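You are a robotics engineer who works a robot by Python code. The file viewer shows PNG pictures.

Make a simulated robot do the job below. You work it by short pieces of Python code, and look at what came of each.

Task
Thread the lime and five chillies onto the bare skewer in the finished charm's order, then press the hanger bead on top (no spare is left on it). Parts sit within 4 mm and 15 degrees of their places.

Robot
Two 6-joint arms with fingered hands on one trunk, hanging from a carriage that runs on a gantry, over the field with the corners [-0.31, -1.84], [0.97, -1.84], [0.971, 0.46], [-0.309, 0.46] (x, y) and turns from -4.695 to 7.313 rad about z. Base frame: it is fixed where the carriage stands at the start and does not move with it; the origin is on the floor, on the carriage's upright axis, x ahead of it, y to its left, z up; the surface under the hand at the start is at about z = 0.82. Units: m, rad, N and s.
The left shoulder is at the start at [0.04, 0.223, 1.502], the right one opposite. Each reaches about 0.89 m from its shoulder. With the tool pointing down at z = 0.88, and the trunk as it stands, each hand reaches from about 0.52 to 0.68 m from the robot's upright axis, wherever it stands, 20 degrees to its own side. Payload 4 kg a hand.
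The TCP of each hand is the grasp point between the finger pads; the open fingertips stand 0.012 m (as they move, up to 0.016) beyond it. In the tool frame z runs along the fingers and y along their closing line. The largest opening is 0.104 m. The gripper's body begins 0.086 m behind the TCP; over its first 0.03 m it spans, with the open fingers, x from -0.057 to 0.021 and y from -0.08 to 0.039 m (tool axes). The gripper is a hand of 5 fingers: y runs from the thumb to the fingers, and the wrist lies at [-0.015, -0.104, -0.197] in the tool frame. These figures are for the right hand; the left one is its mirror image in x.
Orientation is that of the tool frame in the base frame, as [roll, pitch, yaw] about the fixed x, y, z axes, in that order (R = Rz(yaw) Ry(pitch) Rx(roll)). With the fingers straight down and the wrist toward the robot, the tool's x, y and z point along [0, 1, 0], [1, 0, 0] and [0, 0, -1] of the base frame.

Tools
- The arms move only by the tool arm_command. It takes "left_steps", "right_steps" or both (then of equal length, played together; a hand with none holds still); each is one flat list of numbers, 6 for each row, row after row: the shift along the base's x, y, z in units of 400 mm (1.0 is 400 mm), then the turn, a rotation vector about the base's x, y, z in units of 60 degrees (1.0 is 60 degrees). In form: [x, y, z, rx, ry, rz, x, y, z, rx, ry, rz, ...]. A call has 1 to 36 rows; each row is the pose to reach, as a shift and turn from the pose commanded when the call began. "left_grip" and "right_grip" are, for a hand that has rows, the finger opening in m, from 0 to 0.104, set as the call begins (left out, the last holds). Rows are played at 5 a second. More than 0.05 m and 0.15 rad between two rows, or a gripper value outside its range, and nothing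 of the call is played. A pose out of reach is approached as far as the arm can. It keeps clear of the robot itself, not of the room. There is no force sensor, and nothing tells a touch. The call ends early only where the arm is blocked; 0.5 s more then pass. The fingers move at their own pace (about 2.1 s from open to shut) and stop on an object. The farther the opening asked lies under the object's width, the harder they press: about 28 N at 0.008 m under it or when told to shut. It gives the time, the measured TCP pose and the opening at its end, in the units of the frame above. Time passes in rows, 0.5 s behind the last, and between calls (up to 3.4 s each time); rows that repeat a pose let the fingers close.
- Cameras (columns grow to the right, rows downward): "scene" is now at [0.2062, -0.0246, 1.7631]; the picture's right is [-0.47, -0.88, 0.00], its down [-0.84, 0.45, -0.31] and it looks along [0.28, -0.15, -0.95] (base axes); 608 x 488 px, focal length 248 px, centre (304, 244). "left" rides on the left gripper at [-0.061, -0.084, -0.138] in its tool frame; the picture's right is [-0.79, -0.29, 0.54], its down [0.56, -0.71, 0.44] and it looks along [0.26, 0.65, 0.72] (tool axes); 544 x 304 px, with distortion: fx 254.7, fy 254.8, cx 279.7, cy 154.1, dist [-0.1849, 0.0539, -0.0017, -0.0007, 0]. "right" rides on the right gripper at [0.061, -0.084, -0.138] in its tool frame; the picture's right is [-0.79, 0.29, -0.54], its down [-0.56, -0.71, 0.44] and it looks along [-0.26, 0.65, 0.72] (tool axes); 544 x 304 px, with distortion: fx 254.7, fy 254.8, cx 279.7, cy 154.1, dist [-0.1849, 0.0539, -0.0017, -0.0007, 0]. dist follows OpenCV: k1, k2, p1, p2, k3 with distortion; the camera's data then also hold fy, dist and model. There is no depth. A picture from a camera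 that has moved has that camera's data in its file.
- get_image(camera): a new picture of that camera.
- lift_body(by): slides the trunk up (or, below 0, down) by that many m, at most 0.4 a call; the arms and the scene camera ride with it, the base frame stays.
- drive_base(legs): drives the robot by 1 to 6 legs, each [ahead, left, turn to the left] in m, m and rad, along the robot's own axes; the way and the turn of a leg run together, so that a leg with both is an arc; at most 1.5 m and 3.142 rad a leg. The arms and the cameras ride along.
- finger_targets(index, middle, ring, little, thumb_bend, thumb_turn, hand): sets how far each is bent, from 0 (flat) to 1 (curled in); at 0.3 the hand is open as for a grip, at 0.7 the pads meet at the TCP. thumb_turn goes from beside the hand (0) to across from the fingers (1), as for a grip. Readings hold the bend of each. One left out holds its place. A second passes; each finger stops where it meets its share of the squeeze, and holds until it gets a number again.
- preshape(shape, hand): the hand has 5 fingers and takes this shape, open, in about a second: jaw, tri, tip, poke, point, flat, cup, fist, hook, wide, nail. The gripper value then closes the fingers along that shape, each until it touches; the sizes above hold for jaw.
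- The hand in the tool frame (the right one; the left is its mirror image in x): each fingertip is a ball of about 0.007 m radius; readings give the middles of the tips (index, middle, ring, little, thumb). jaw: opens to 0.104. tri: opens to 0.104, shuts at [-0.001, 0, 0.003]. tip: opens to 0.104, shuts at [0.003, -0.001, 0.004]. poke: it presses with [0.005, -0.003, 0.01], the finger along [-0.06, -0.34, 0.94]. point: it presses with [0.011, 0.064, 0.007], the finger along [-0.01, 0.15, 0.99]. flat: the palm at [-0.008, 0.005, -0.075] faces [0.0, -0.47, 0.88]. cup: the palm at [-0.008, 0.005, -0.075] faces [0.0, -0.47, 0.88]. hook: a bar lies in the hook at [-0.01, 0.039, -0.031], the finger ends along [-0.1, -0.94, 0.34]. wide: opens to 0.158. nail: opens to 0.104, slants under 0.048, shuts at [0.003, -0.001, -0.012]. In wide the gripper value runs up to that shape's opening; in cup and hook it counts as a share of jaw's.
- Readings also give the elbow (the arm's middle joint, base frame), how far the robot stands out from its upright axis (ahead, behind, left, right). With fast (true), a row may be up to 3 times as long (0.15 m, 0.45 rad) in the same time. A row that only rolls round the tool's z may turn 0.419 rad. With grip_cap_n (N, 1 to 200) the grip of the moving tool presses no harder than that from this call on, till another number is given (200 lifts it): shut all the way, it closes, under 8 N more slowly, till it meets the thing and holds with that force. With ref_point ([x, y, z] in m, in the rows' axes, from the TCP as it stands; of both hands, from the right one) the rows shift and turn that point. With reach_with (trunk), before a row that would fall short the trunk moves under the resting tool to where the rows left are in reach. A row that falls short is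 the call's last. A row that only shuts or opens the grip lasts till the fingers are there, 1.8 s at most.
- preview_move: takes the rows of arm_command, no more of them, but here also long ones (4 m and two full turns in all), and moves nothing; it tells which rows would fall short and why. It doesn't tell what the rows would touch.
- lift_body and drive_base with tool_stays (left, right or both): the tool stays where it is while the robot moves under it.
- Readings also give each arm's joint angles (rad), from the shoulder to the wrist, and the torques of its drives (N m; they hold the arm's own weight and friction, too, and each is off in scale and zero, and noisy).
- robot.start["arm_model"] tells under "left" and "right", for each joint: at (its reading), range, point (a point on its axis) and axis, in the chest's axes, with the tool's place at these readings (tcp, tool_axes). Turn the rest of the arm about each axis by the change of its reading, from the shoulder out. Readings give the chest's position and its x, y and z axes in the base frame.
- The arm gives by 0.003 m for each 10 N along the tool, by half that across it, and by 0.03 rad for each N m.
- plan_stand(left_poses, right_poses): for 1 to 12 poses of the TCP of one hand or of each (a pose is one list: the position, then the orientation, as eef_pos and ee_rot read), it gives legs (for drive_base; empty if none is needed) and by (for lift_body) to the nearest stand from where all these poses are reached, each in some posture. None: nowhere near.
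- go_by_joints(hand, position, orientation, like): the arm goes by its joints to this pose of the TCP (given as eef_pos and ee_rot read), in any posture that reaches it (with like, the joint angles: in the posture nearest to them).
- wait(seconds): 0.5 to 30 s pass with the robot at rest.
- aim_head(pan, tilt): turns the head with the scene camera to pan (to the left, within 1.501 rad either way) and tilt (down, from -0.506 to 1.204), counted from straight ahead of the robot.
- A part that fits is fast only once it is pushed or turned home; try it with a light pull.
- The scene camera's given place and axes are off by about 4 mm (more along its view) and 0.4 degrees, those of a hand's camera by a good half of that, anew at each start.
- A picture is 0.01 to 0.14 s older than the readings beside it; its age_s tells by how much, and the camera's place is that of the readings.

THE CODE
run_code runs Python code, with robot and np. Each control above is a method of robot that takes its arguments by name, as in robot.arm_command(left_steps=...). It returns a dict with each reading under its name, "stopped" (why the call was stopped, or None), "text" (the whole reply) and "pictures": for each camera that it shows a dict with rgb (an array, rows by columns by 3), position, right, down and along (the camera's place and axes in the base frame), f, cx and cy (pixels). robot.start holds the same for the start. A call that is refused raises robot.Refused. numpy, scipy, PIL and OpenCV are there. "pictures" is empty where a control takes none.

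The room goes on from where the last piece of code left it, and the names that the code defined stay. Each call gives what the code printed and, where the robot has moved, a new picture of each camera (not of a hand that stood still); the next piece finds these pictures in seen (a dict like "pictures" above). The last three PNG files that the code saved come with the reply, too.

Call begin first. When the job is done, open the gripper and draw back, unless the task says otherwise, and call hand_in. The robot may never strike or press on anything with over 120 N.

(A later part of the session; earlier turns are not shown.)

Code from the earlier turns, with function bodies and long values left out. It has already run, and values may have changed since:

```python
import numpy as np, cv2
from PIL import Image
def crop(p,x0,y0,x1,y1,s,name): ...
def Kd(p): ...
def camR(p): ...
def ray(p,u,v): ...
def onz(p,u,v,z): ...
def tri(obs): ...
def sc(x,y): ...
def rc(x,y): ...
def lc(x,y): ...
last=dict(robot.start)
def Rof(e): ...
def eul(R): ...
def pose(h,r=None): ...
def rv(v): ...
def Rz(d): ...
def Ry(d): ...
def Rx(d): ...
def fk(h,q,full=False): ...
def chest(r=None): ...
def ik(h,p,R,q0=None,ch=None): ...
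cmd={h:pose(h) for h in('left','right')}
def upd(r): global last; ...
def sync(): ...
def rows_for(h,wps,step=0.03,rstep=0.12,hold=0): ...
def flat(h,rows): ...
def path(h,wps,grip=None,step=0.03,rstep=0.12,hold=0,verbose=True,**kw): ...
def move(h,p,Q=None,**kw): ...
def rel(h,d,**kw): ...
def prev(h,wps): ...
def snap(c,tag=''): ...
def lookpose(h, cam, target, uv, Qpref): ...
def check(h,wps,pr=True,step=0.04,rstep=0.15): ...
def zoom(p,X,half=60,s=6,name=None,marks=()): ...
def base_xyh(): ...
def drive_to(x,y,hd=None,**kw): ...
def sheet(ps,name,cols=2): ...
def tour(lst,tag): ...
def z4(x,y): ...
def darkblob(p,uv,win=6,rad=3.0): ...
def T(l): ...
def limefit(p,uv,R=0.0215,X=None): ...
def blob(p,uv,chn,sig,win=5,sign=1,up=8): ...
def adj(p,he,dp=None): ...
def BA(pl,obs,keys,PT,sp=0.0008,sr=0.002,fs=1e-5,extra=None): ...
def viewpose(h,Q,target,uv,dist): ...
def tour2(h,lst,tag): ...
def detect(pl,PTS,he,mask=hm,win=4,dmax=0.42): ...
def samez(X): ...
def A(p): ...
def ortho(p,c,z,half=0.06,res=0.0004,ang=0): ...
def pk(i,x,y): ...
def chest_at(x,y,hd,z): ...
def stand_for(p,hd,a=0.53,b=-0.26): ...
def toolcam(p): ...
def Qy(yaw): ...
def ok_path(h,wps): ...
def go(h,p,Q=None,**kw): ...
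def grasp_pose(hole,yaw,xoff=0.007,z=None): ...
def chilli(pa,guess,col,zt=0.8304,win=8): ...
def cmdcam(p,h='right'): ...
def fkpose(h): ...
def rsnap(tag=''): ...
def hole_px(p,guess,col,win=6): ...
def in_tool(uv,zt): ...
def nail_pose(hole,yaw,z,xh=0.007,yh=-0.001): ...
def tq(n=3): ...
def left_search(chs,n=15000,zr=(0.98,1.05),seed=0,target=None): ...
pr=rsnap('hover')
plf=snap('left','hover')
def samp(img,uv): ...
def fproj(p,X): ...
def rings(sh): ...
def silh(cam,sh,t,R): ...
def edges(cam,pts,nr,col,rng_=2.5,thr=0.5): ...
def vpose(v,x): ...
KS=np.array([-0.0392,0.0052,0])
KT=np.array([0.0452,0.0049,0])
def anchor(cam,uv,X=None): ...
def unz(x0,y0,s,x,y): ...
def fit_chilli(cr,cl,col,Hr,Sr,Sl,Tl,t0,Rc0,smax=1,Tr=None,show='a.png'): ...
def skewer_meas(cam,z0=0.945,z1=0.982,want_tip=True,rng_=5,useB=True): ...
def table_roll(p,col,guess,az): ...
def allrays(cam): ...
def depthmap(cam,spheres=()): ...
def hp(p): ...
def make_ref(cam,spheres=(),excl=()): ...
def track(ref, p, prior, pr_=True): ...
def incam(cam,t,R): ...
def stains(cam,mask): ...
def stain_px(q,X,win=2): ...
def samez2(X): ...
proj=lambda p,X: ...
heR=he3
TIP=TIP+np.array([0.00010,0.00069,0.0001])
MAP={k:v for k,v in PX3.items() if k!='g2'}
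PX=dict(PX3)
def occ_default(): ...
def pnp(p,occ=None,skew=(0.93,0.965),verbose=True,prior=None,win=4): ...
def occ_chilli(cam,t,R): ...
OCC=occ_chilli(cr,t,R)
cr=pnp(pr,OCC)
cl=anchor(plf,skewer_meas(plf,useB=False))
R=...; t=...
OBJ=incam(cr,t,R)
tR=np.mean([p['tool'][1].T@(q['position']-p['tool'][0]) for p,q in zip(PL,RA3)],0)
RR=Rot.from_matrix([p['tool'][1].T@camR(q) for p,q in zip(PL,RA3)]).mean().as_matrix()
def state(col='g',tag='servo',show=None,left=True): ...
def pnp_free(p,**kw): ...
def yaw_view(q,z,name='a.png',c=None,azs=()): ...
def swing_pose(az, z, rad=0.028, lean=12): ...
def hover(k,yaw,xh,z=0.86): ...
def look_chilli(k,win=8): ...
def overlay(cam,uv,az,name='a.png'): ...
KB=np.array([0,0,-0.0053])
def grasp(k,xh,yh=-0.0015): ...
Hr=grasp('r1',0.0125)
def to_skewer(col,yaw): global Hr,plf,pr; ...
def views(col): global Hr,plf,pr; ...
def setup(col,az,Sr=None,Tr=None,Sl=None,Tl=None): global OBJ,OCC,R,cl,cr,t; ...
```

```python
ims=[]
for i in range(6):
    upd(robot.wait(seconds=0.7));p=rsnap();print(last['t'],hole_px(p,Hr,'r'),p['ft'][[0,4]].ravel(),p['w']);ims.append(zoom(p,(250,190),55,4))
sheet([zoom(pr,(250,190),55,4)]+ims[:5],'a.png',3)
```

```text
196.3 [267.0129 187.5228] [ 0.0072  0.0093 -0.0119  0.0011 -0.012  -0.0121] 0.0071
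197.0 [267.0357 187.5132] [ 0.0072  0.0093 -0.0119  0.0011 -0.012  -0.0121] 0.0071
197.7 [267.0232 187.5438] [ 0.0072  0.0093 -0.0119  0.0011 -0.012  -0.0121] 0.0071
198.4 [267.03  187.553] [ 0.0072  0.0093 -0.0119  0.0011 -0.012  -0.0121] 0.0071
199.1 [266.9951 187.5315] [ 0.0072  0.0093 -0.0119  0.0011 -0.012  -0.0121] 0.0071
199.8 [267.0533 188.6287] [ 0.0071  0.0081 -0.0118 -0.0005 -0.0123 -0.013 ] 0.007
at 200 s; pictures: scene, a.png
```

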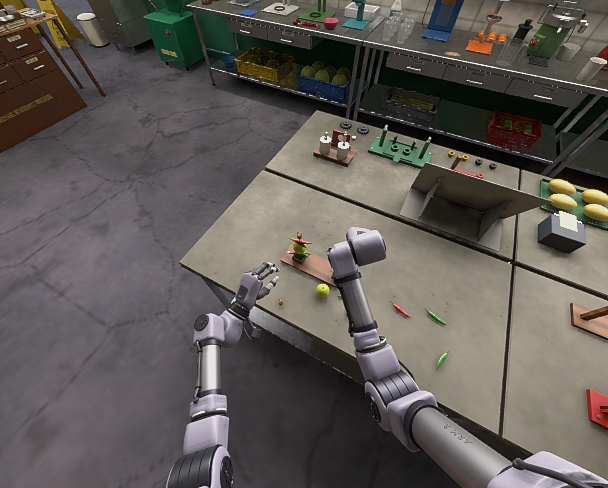

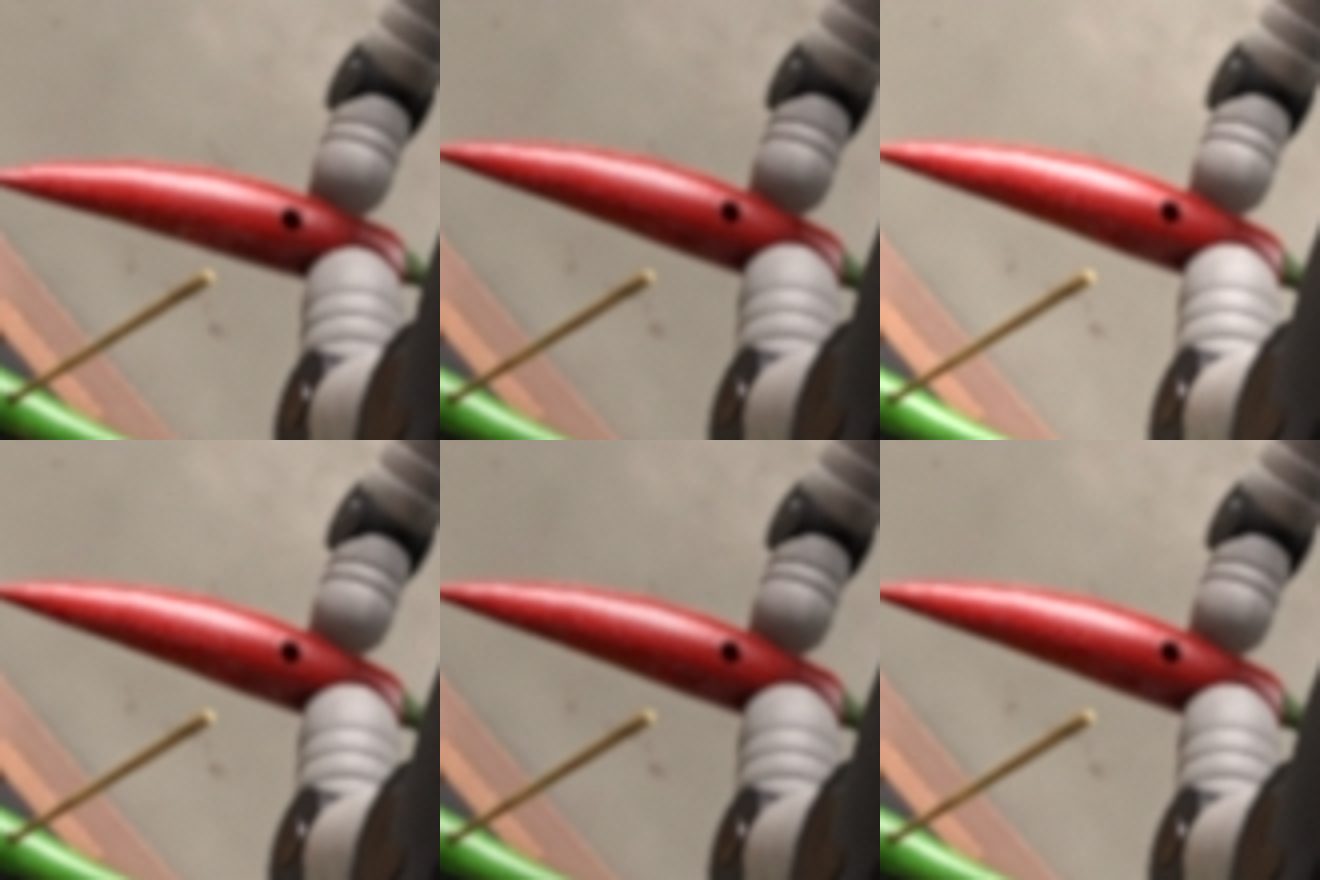

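```python
for i in range(6):
    upd(robot.wait(seconds=0.7));p=rsnap();print(last['t'],hole_px(p,Hr,'r'),p['ft'][[0,4]].ravel(),p['w'])
views('r')
```

```text
200.5 [267.0476 188.6072] [ 0.0071  0.0081 -0.0118 -0.0005 -0.0123 -0.013 ] 0.007
201.2 [267.0478 188.6347] [ 0.0071  0.0081 -0.0118 -0.0005 -0.0123 -0.013 ] 0.007
201.9 [267.0675 188.6137] [ 0.0071  0.0081 -0.0118 -0.0005 -0.0123 -0.013 ] 0.007
202.6 [267.0373 188.6214] [ 0.0071  0.0081 -0.0118 -0.0005 -0.0123 -0.013 ] 0.007
203.3 [267.0562 188.6199] [ 0.0071  0.0081 -0.0118 -0.0005 -0.0123 -0.013 ] 0.007
204.0 [267.0362 188.6374] [ 0.0071  0.0081 -0.0118 -0.0005 -0.0123 -0.013 ] 0.007
Hr [267.0404 188.6442]
a.png x0,y0,s 185 125 8
b 400 97 12
at 204 s; pictures: scene, a.png, b.png
```

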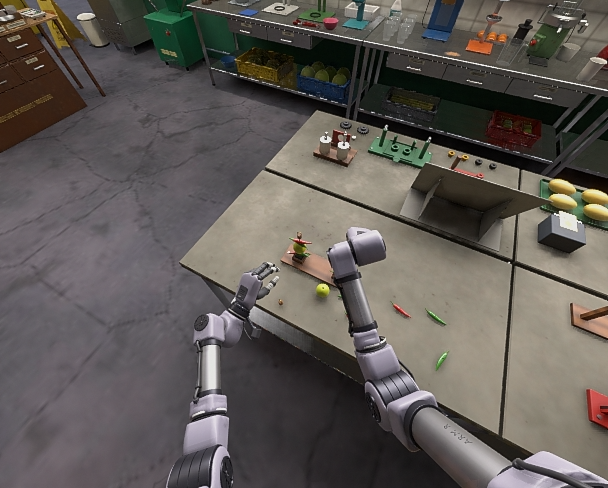

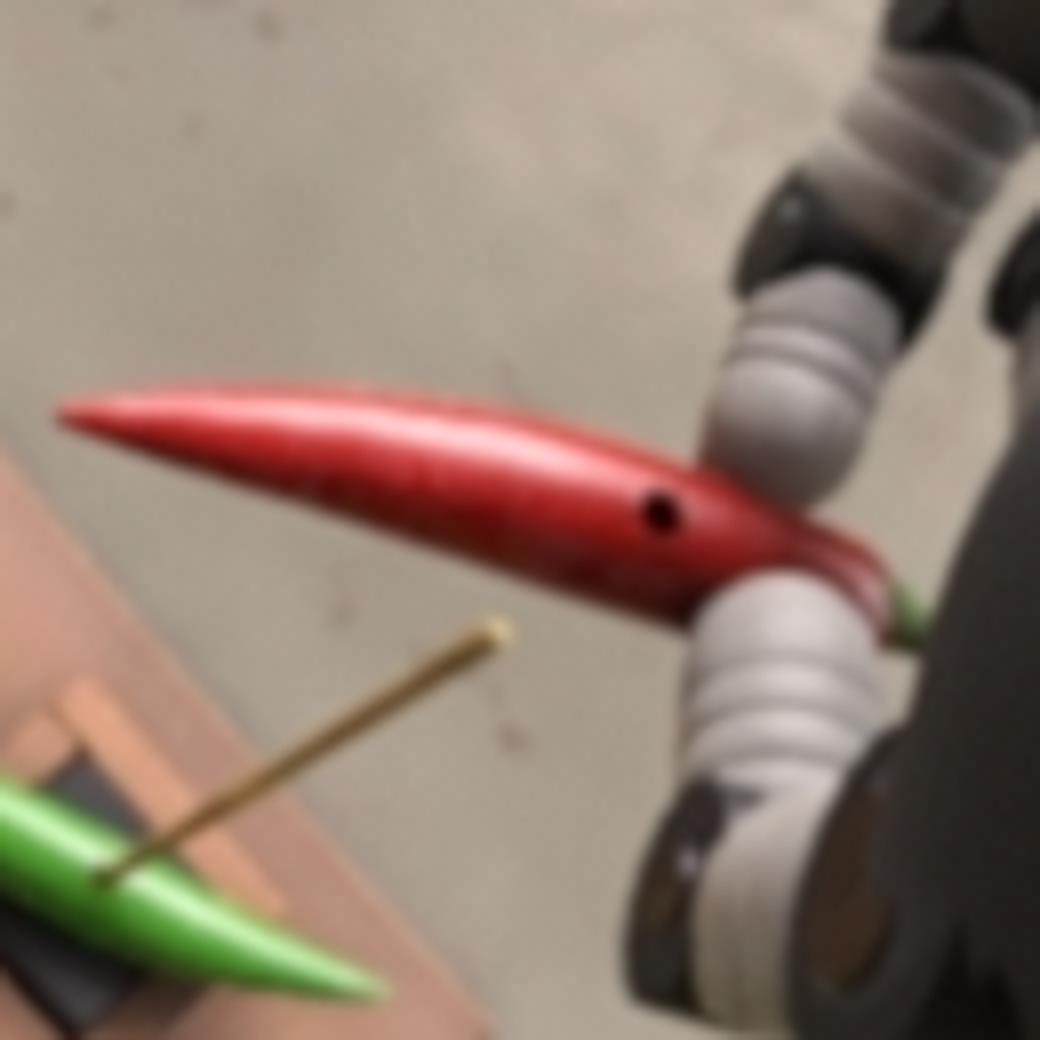

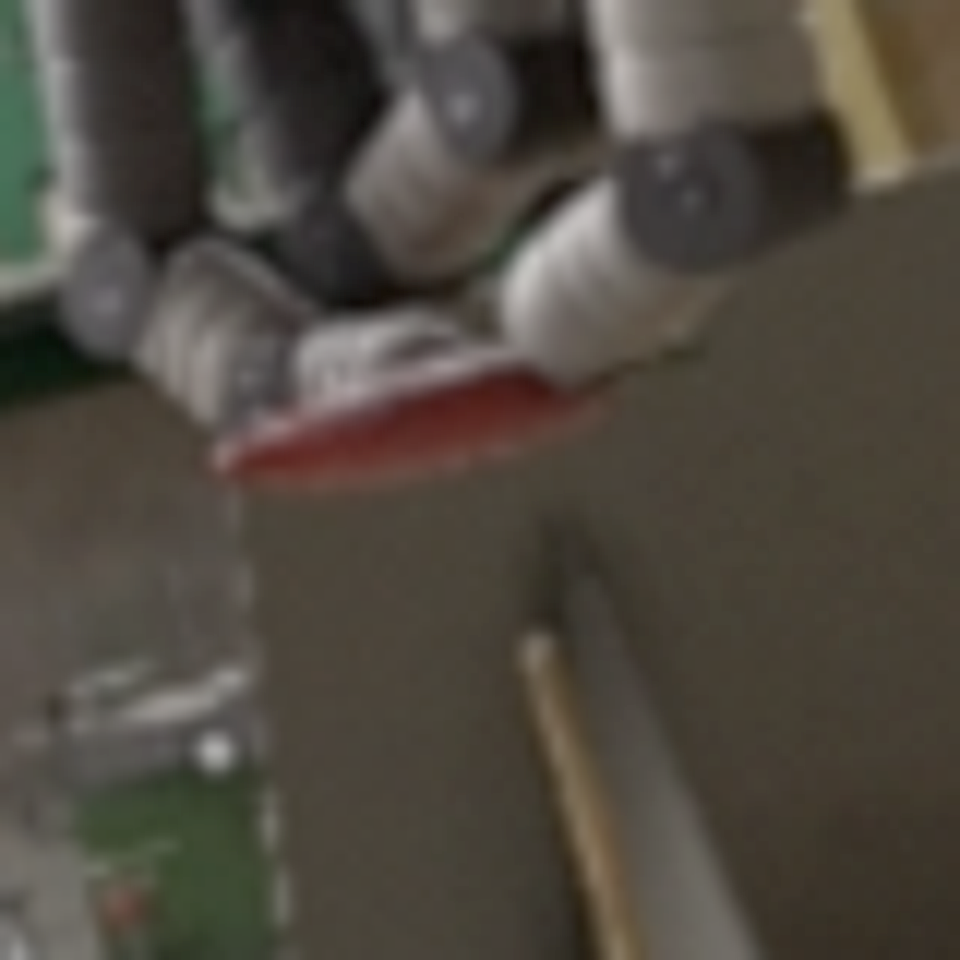

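```python
MAP.pop('lime',None)
def setup(col,az,Sr=None,Tr=None,Sl=None,Tl=None,tipl=(539,647)):
    global cr,cl,OCC,OBJ,t,R
    t=TIP+[0,0,0.026];R=Rz(az)
    OCC=occ_chilli(adj(pr,heR),t,R)
    cr=pnp(pr,OCC,skew=(0.945,0.975))
    ra=lambda xy: None if xy is None else unz(185,125,8,*xy)
    lb=lambda xy: None if xy is None else unz(*LB,*xy)
    cl=anchor(plf,lb(tipl))
    t,R=fit_chilli(cr,cl,col,Hr,ra(Sr),lb(Sl),lb(Tl),t,R,smax=1,Tr=ra(Tr))
    OBJ=incam(cr,t,R);OCC=occ_chilli(cr,t,R);print('in tool',tR+RR@OBJ[0])
    return (t+R@KB-TIP)*1e3
LB=(400,97,12)
b=setup('r',35,Tr=(60,415),Sl=(695,342),Tl=(217,463))
```

```text
pnp [ 1.3  0.7 -0.4  2.1  0.5 -2.6] ['limehole', 'screw', 's03', 's07', 's08', 's10', 's11', 's12', 's13'] res rms 0.54 max 1.1 skewer res -0.3
res [-0.4  0.1  2.  -1.4 -0.4 -0.3  0.9 -0.3 -0.5  0.7  1.8  1.3  0.5 -0.5 -0.1 -0.1 -0.6 -1.1 -1.3 -0.4 -0.1  0.   0.5  0.6  0.7  0.6  0.3 -0.4 -0.8
 -1.4]
sd mm/centirad [0.12 0.28 0.41 3.4  0.91 0.65 0.13] bias 0.48
centre-TIP mm [ 0.83 -0.39 26.76] bottom-TIP [ 1.05 -1.13 21.51] roll,pitch,yaw [-7.9  2.6 35. ]
in tool [ 0.0129 -0.0038 -0.0073]
at 204 s; pictures: a.png
```

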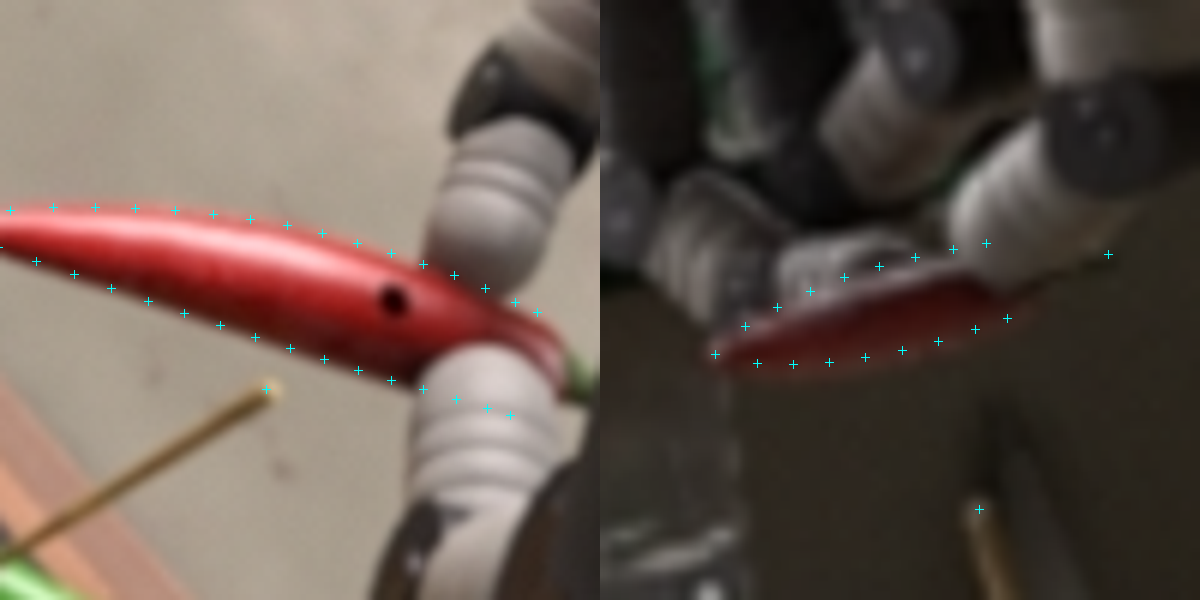

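```python
SH=np.array([0.4,3.4,-0.15, 0.33,-0.78,-3.83,-0.41,6.6, 0.82,0]);KH=np.array([0,0,0.0039])
b=setup('r',35,Tr=(60,415),Sl=(695,342),Tl=(217,463))
```

```text
pnp [ 1.3  0.7 -0.4  2.1  0.5 -2.6] ['limehole', 'screw', 's03', 's07', 's08', 's10', 's11', 's12', 's13'] res rms 0.54 max 1.1 skewer res -0.3
res [-0.6  0.2  3.7 -1.   0.1 -0.5  1.3 -0.4 -0.1  0.9  2.   1.4  0.7 -0.4 -0.  -0.  -0.5 -1.1 -1.3 -0.5 -0.3 -0.1  0.4  0.4  0.6  0.5  0.4 -0.4 -0.7
 -1.2]
sd mm/centirad [0.14 0.3  0.44 4.11 0.93 0.66 0.14] bias 0.66
centre-TIP mm [ 0.44 -0.74 26.26] bottom-TIP [ 0.34 -1.02 20.97] roll,pitch,yaw [-1.8  2.6 35. ]
in tool [ 0.0124 -0.0036 -0.0068]
at 204 s; pictures: a.png
```

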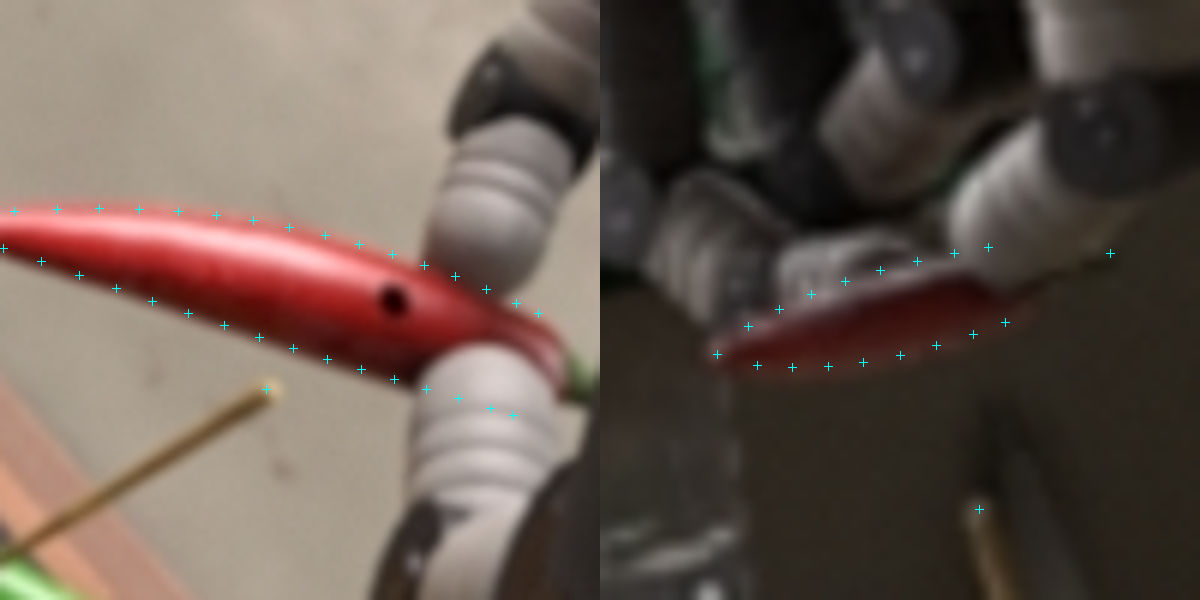

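```python
def state(col='g',tag='servo',left=True,live=True):
    p=rsnap(tag);q=pnp(p,OCC,skew=(0.945,0.965),verbose=False)
    H=hole_px(p,Hr,col,4);t=q['position']+camR(q)@OBJ[0];R=camR(q)@OBJ[1]
    if live and (t+R@KB-TIP)[2]>-0.004:
        h0=t+R@KH;t=t+onz(q,*H,h0[2])-h0
    b=(t+R@KB-TIP)*1e3
    print('cmd z %.4f'%cmd['right'][0][2],'bottom-TIP',b.round(2),'hole px moved',(H-Hr).round(2),'tq',last['right_joint torques'][3:6],'w',last['right_width'])
    ims=[zoom(q,Hr+[-20,5],50,5,None,[t+R@KH,TIP])]
    if left:
        l=snap('left',tag);c2=dict(cl);c2['rgb']=l['rgb'];a=zoom(c2,TIP+[0,0,0.003],25,10,None,[t+R@KS,t+R@KT,t+R@KB,TIP]);ims.append((255*(a/255.)**0.7).astype(np.uint8))
    return b,H-Hr,ims,q
def thread_in(col,b):
    ims=[]
    for gap,g in((11,1),(6,0.8),(3.5,0.6)):
        rel('right',-np.array([g*b[0],g*b[1],b[2]-gap])*1e-3,step=0.004,hold=2,verbose=False)
        b,dh,im,q=state(col);ims+=im
    for k in range(4):
        if np.hypot(*b[:2])<0.6: break
        rel('right',[-0.6*b[0]*1e-3,-0.6*b[1]*1e-3,0],hold=2,verbose=False);b,dh,im,q=state(col)
    dh0=dh
    for i in range(5):
        rel('right',[-0.5*b[0]*1e-3,-0.5*b[1]*1e-3,-0.002],hold=2,verbose=False)
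        b,dh,im,q=state(col);ims+=im
        if b[2]>-7 and np.linalg.norm(dh-dh0)>0.9: print('chilli moved');break
    sheet(ims[4:6]+ims[-2:],'a.png');return b
b=thread_in('r',b)
```

```text
cmd z 0.9960 bottom-TIP [-0.2   0.28 11.91] hole px moved [-0.01 -0.03] tq [7.85, -1.19, 0.47] w 0.007
cmd z 0.9901 bottom-TIP [ 1.42 -0.43  7.15] hole px moved [-0.   -0.03] tq [7.2, -1.2, 0.43] w 0.007
cmd z 0.9865 bottom-TIP [ 0.1  -0.23  3.24] hole px moved [-0.   -0.04] tq [7.98, -1.22, 0.48] w 0.007
cmd z 0.9845 bottom-TIP [ 0.04 -0.16  1.09] hole px moved [-0.02 -0.03] tq [8.01, -1.19, 0.47] w 0.007
cmd z 0.9825 bottom-TIP [ 0.12 -0.15 -0.43] hole px moved [-0.01 -0.05] tq [7.73, -1.19, 0.49] w 0.007
cmd z 0.9805 bottom-TIP [-0.39  0.42 -2.61] hole px moved [-0.02 -0.08] tq [7.98, -1.16, 0.56] w 0.007
cmd z 0.9785 bottom-TIP [-0.63  0.36 -4.27] hole px moved [-0.08 -0.16] tq [7.76, -1.2, 0.52] w 0.007
cmd z 0.9765 bottom-TIP [-0.08 -0.09 -6.79] hole px moved [ 0.06 -0.44] tq [8.17, -1.17, 0.44] w 0.007
at 211 s; pictures: scene, right, a.png
```

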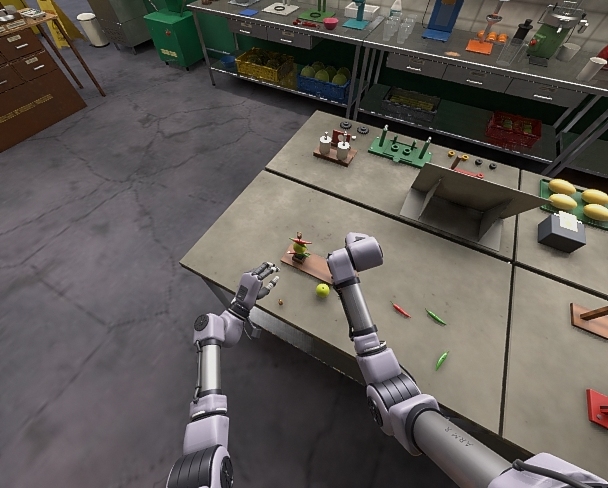

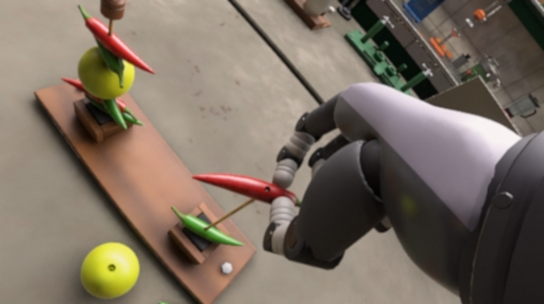

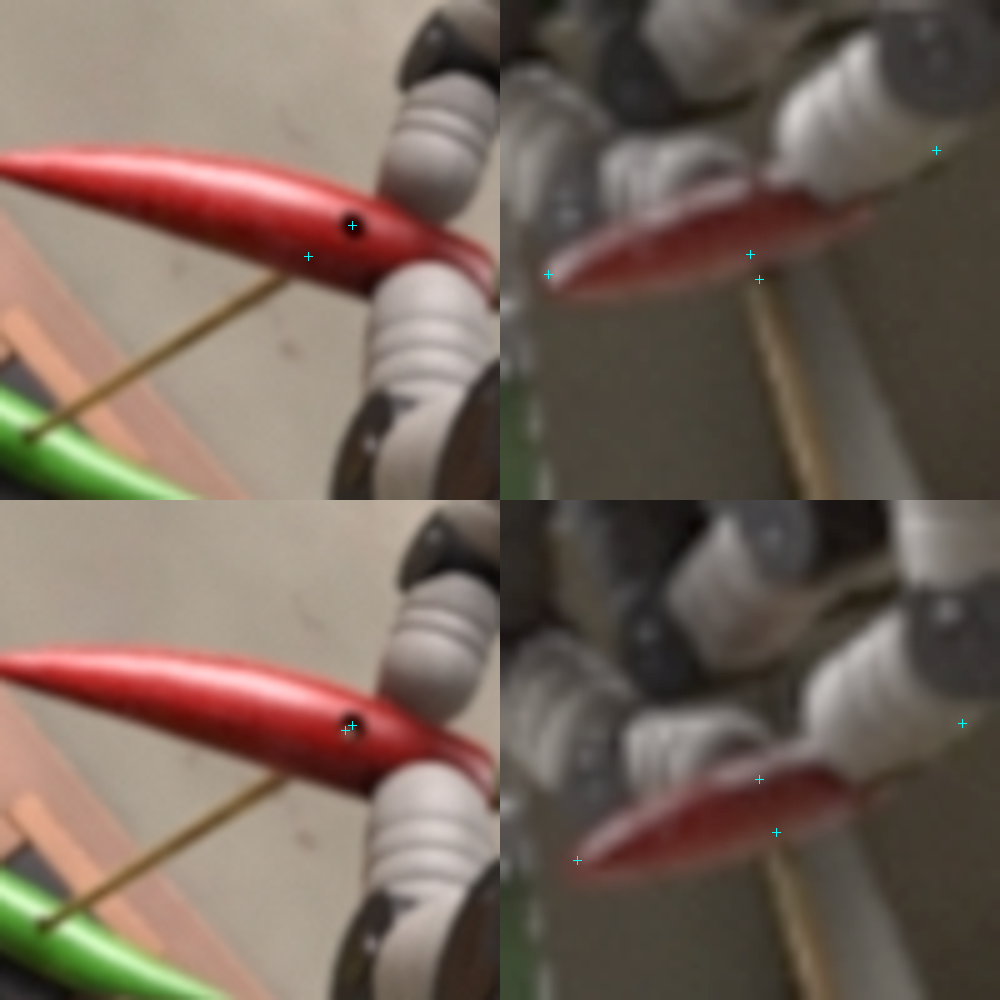

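```python
def slide_release(col,b,zc,az):
    for dz in(4,6,9,9,9):
        rel('right',[-0.5*b[0]*1e-3,-0.5*b[1]*1e-3,-dz*1e-3],step=0.003,hold=2,verbose=False)
        b,dh,im,q=state(col)
        assert np.linalg.norm(dh)<4.5
    move('right',*cmd['right'],grip=0.019,hold=6,verbose=False)
    rel('right',[0,0,0.07],step=0.012,hold=1,verbose=False)
    p=rsnap('after');q=pnp_free(p);l=snap('left','after')
    print('skewer top across',skewer_meas(q,0.96,0.98,False,rng_=3,useB=False)[0])
    sheet([yaw_view(q,zc,None,azs=[az]),zoom(l,(470,225),60,6)],'a.png');Image.fromarray(np.hstack(im)).save('b.png')
slide_release('r',b,0.8725,34)
```

```text
cmd z 0.9725 bottom-TIP [ 0.01 -0.46 -9.82] hole px moved [-2.02 -0.03] tq [7.41, -1.2, 0.53] w 0.007
cmd z 0.9665 bottom-TIP [  0.3   -0.11 -17.02] hole px moved [0.19 0.32] tq [7.62, -1.22, 0.52] w 0.007
cmd z 0.9575 bottom-TIP [  0.05   0.19 -27.01] hole px moved [0.08 0.49] tq [7.97, -1.17, 0.58] w 0.007
cmd z 0.9485 bottom-TIP [  0.39   0.33 -34.79] hole px moved [ 0.01 -0.36] tq [8.01, -1.19, 0.55] w 0.0071
cmd z 0.9395 bottom-TIP [ -0.88  -0.01 -45.41] hole px moved [ 0.1 -0.1] tq [8.4, -1.15, 0.47] w 0.0071
pnp [-0.3  0.8  0.4 -0.3  1.  -0.6] ['limehole', 'screw', 's03', 's07', 's08', 's10', 's11', 's12', 's13', 's14'] res rms 0.89 max 3.2 skewer res -0.9
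skewer top across -0.06227682667390458
at 221 s; pictures: scene, right, a.png, b.png
```

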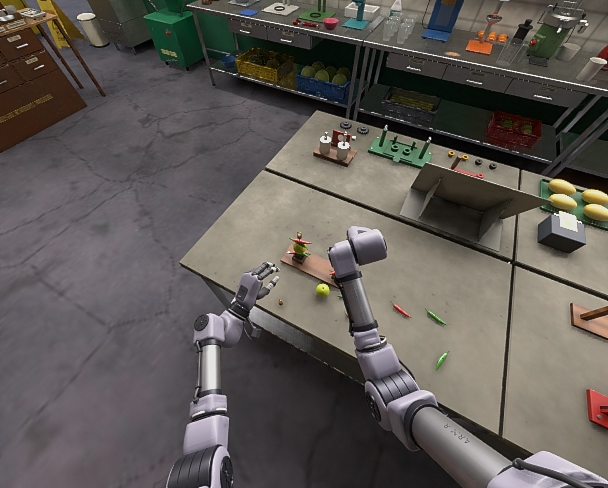

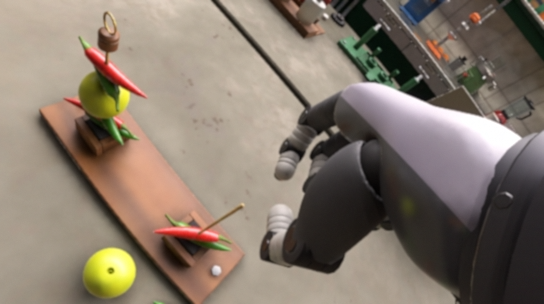

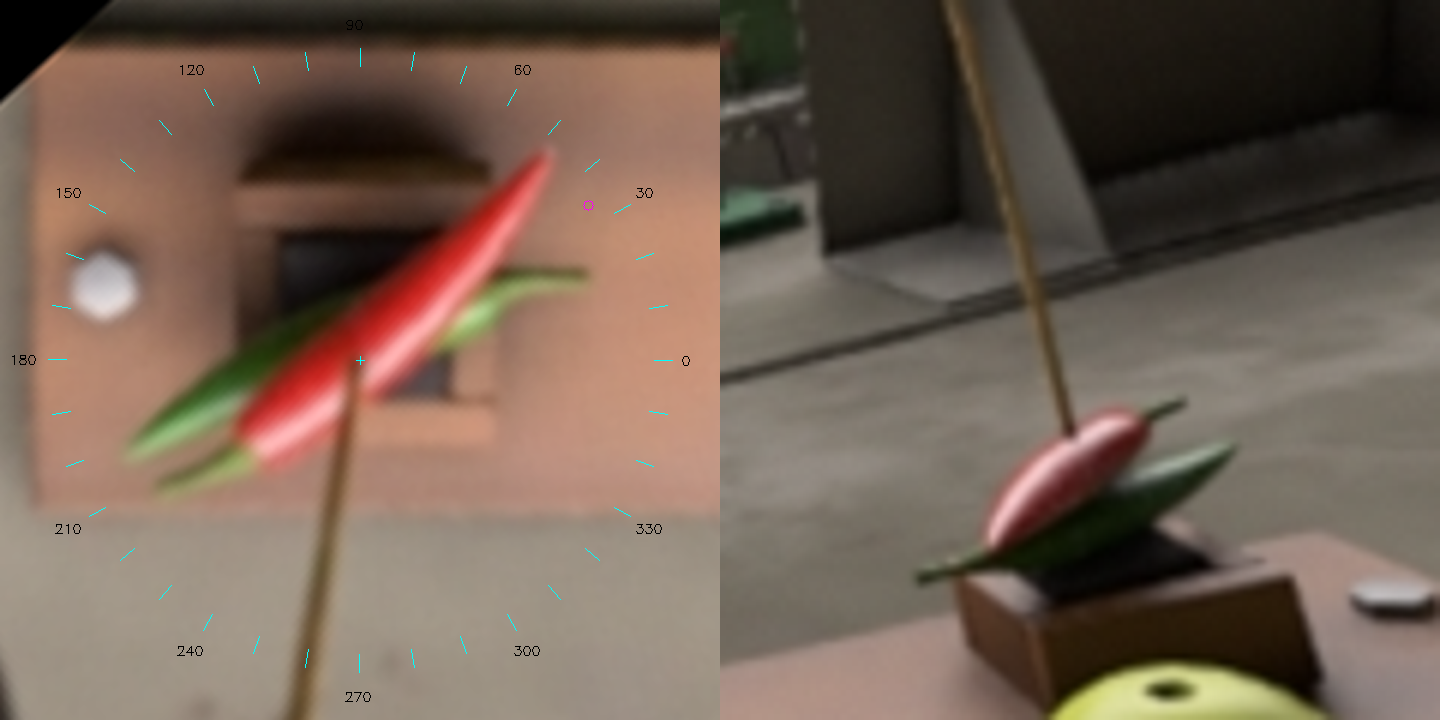

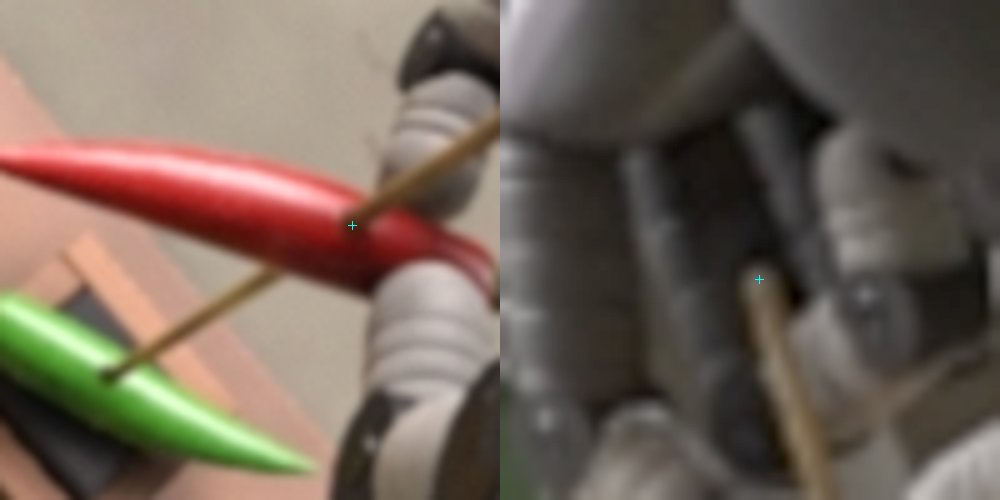

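```python
def swing(az0,az1,z,rad,lean,target,zc):
    go('right',*swing_pose(az0,1.03,rad,lean),verbose=False)
    go('right',*swing_pose(az0,z+0.02,rad,lean),step=0.015,verbose=False)
    go('right',*swing_pose(az0,z,rad,lean),step=0.006,hold=1,verbose=False)
    return swing_on(az0,az1,z,rad,lean,target,zc)
def swing_on(az0,az1,z,rad,lean,target,zc):
    n=int(abs(az1-az0)/4)+2;wp=[swing_pose(a,z,rad,lean) for a in np.linspace(az0,az1,n)[1:]];assert ok_path('right',wp)
    path('right',wp,hold=2);print(last['right_joint torques'])
    p=rsnap('sw');q=pnp_free(p);yaw_view(q,zc,azs=[target])
def swing_off(az,z,rad,lean,target,zc):
    path('right',[swing_pose(az,z,rad,lean)],rstep=0.06,hold=1,verbose=False)
    go('right',*swing_pose(az,z+0.025,rad+0.002,lean),step=0.008,verbose=False)
    go('right',*swing_pose(az,1.05,0.035,lean))
    p=rsnap('sw');q=pnp_free(p);yaw_view(q,zc,azs=[target])
swing(218,199,0.876,0.021,15,34,0.8725)
```

```text
right at [ 0.5903 -0.1769  0.8629] err mm [0.4 1.7 0.1] rot err deg [-0.27 -0.17 -0.12] w 0.0196
[12.0, 1.15, 0.18, 8.12, -0.97, 0.63, -0.08]
pnp [ 0.5  0.6  0.1  1.4  0.4 -2.6] ['limehole', 's03', 's07', 's08', 's10', 's11', 's12', 's13'] res rms 0.38 max 1.0 skewer res 1.0
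at 227 s; pictures: scene, right, a.png
```

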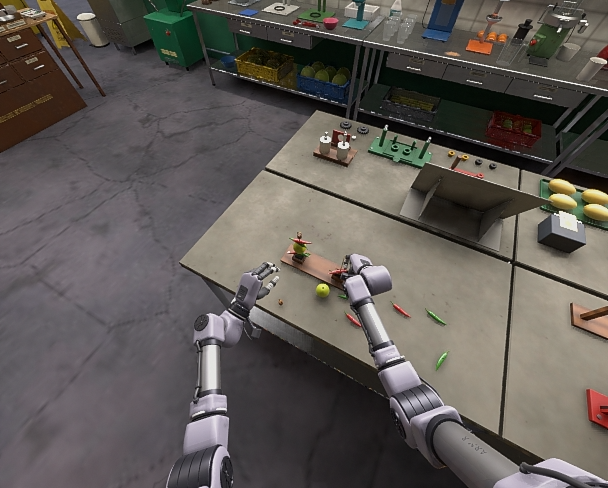

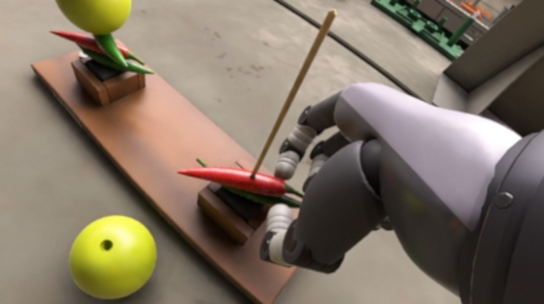

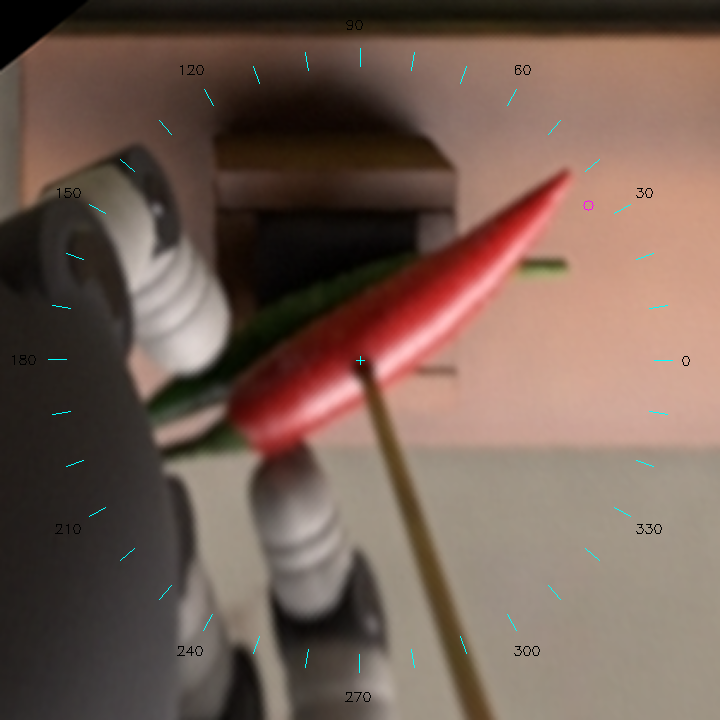

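```python
swing_on(199,191,0.876,0.021,15,34,0.8725)
swing_off(204,0.876,0.021,15,34,0.8725)
```

```text
right at [ 0.5893 -0.1743  0.863 ] err mm [0.2 1.4 0.2] rot err deg [-0.17 -0.16  0.12] w 0.0196
[12.28, 1.5, -0.05, 7.73, -1.09, 0.53, -0.02]
pnp [-0.4  1.1 -0.2  1.9  1.3 -2.7] ['limehole', 's03', 's07', 's08', 's10', 's11', 's12', 's13'] res rms 0.28 max 0.6 skewer res 0.1
right at [ 0.579  -0.1866  1.0367] err mm [ 1.2 -0.5 -0.1] rot err deg [-0.07  0.08  0.06] w 0.0196
pnp [ 0.1  0.4 -0.8  2.3  0.8 -0.9] ['limehole', 'screw', 's03', 's07', 's08', 's10', 's11', 's12', 's13', 's14'] res rms 0.25 max 0.5 skewer res -0.3
at 232 s; pictures: scene, right, a.png
```

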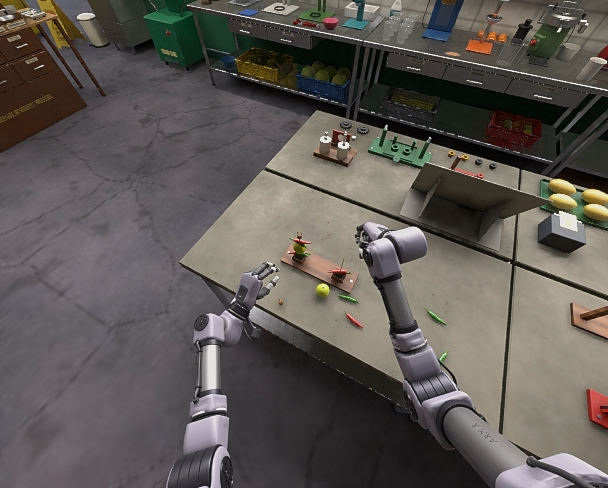

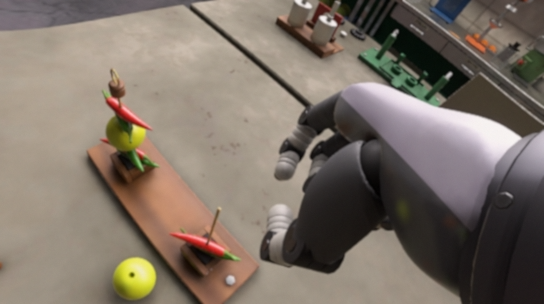

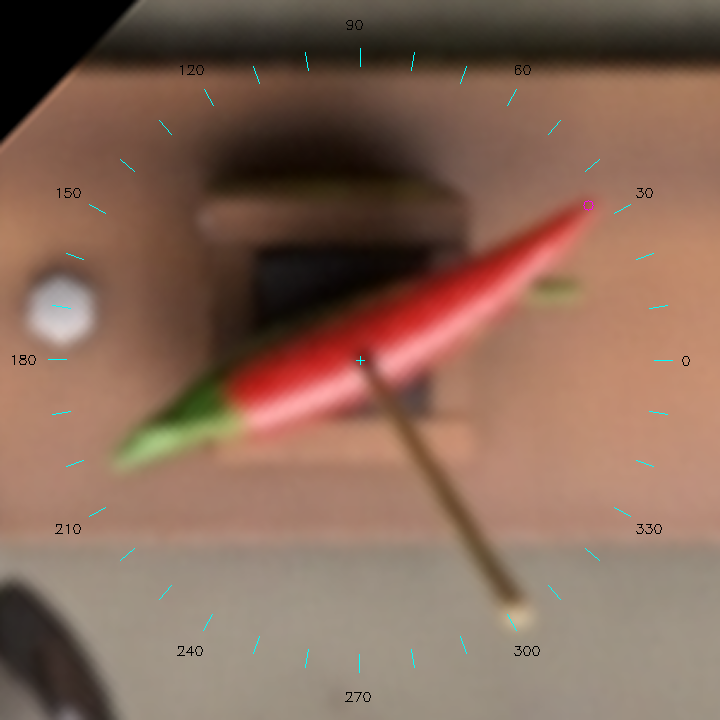

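```python
for name,(p_,Q_) in dict(g3=nail_pose(PX['g3'],-115,0.814),g3up=nail_pose(PX['g3'],-115,1.03),g3mid=nail_pose(PX['g3'],-115,0.92),g4=nail_pose(PX['g4'],-24,0.814),g1=nail_pose(PX['g1'],-89,0.814),r2=nail_pose(PX['r2'],-114,0.814),r3=nail_pose(PX['r3'],-114,0.814),r3up=nail_pose(PX['r3'],-114,1.03),sk=(TIP+[0,0,0.05],Qy(-115)),sk2=(TIP-[0,0,0.05],Qy(-115)),sk3=(TIP+[0,0,0.05],Qy(-95)),sw=swing_pose(155,0.887),sw2=swing_pose(160,1.05,0.035)).items():
    print(name,ik('right',p_,Q_))
p_,Q_=nail_pose(PX['g3'],-115,0.86,xh=0.0135)
print(prev('right',[(np.r_[p_[:2],1.0],Q_),(p_,Q_)]))
```

```text
g3 (array([-0.2602,  0.4489,  0.    ,  1.4312, -0.2342, -1.0175,  1.4854]), np.float64(3.683927332801231e-11), np.float64(0.8502852526447554))
g3up (array([-0.6748,  1.2844,  0.    ,  2.159 ,  0.3213, -1.4263,  2.0239]), np.float64(0.0078499824217051), np.float64(0.35428540688054344))
g3mid (array([-0.3977,  0.6686,  0.    ,  1.8324, -0.038 , -1.3087,  1.5367]), np.float64(9.097245438391483e-14), np.float64(0.6808998544881764))
g4 (array([-0.7935,  0.9245,  0.    ,  1.6915,  1.417 , -0.2642, -0.7573]), np.float64(1.1267274327721201e-11), np.float64(0.3584052365184722))
g1 (array([ 0.0526, -0.1081,  0.    ,  1.2728, -0.6807, -0.9274,  1.054 ]), np.float64(4.23255864808366e-13), np.float64(0.2933781719423809))
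r2 (array([-0.0638, -0.2257,  0.    ,  1.3551, -0.9066, -1.1622,  1.486 ]), np.float64(1.8683455226474282e-11), np.float64(0.17576975498136105))
r3 (array([-0.1044,  0.1795,  0.    ,  1.4122, -0.4775, -1.1256,  1.4111]), np.float64(7.58825955311215e-14), np.float64(0.5809488557775692))
r3up (array([-0.0698,  0.3388,  0.    ,  2.0771, -0.2796, -1.7828,  1.1743]), np.float64(6.247871210381447e-13), np.float64(0.22434092232935443))
sk (array([ 0.4997, -0.2069,  0.    ,  1.3473, -0.8015, -1.6192,  1.1635]), np.float64(6.085009854444344e-15), np.float64(0.1944986376530619))
sk2 (array([ 0.4453, -0.1768,  0.    ,  1.1066, -0.7887, -1.3984,  1.3594]), np.float64(6.802931256116757e-11), np.float64(0.2246063899392581))
sk3 (array([ 0.4203, -0.1834,  0.    ,  1.5049, -0.6643, -1.4909,  0.8143]), np.float64(2.1259132363719373e-11), np.float64(0.2179856752013974))
sw (array([ 0.2375, -0.1354,  0.    ,  1.1974, -0.757 , -1.1182,  1.5282]), np.float64(1.9083131227206155e-12), np.float64(0.26602854891472083))
sw2 (array([ 0.2838, -0.1697,  0.    ,  1.6953, -0.6628, -1.4972,  1.0961]), np.float64(6.854094656931269e-12), np.float64(0.2317021596883075))
every row is in reach
right fingertips at the last pose, as now bent (base frame): [[0.238, -0.2, 0.872], [0.231, -0.175, 0.907], [0.218, -0.165, 0.916], [0.205, -0.155, 0.922], [0.246, -0.166, 0.873]]
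at 232 s; pictures: scene
```

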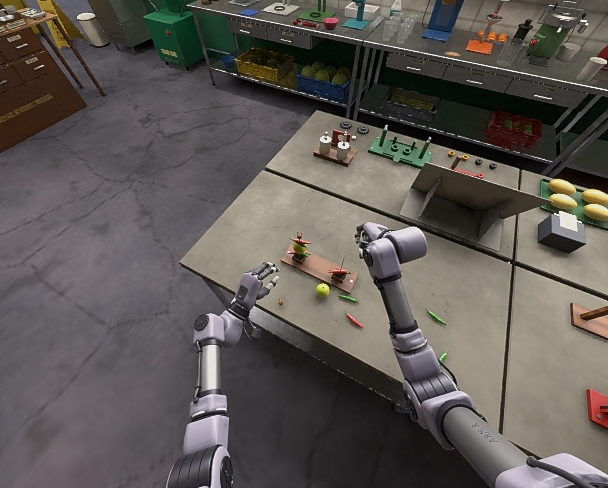

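```python
def hover(k,yaw,xh,via=(),z=0.86):
    MAP.pop(k,None)
    p_,Q_=nail_pose(PX[k],yaw,z,xh=xh,yh=-0.0015)
    wp=list(via)+[(np.r_[p_[:2],0.91],Q_),(p_,Q_)];assert ok_path('right',wp)
    r=path('right',wp,grip=0.024,hold=3);assert not r.get('stopped')
    return look_chilli(k)
VIA=(np.array([0.47,-0.21,1.03]),Qy(-85))
p,cam,uv,X=hover('g3',-115,0.0135,[VIA]);overlay(cam,uv,162)
```

```text
right at [ 0.2371 -0.1821  0.8579] err mm [-1.7  0.7 -2.1] rot err deg [-0.03  0.14 -0.21] w 0.0238
g3 at [ 0.2499 -0.1873  0.8303] moved mm [-1.8 -0.2  0. ] in tool [ 0.0124 -0.0021  0.0297]
a.png x0,y0,s 171 134 6
at 236 s; pictures: scene, right, a.png
```

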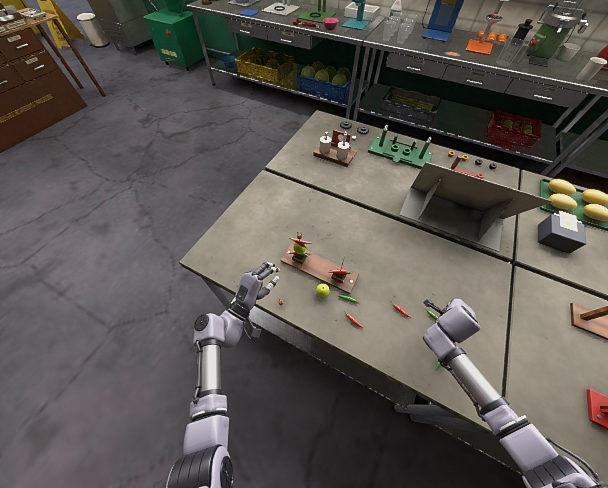

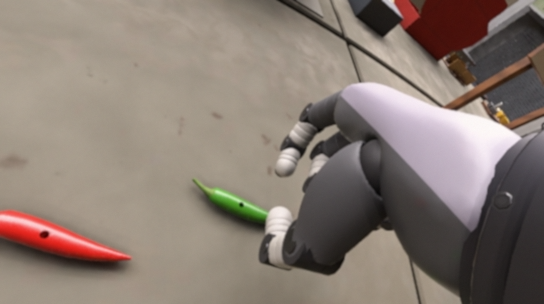

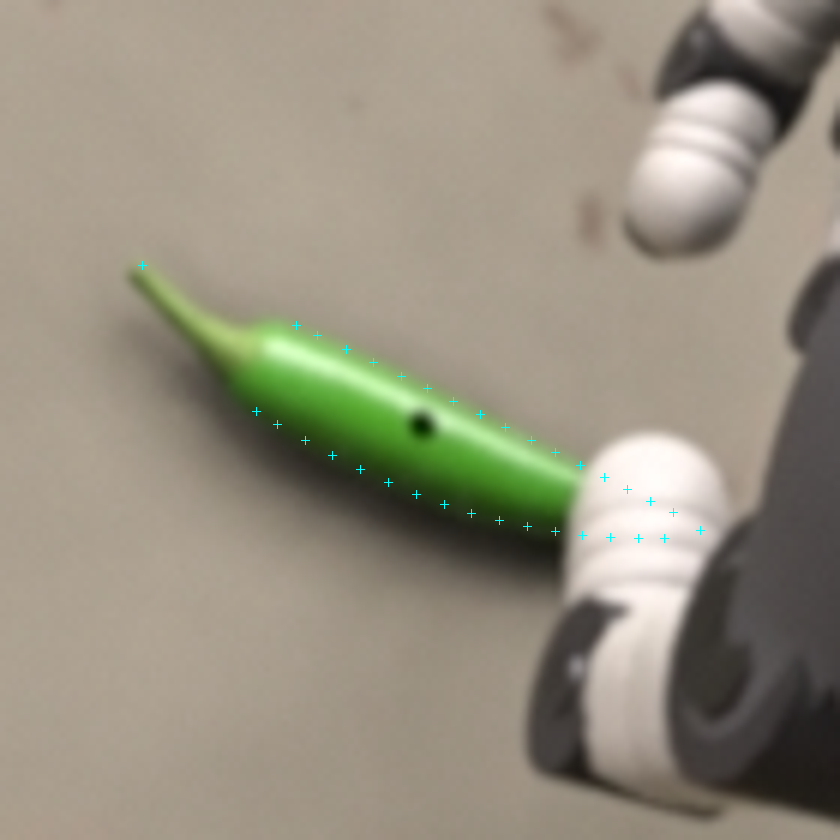

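```python
PX['g3']=X
Hr=grasp('g3',0.0135)
```

```text
g3 at [ 0.2495 -0.1869  0.8303] moved mm [-0.3  0.4  0. ] in tool [ 0.0125 -0.0017 -0.0003]
dtq [-1.05 -0.42  0.07 -0.07  0.2  -0.07 -0.04]
pre [271.3138 183.7346] 0.8151230827883515 0.8152
grip [270.887  186.5405] 0.0085 [ 0.0079  0.0081 -0.0128  0.0011 -0.0138 -0.0138]
lift [267.7399 187.4749] 0.0082 [ 0.0073  0.0076 -0.0114  0.0014 -0.0128 -0.0135]
at 243 s; pictures: scene, right, a.png
```

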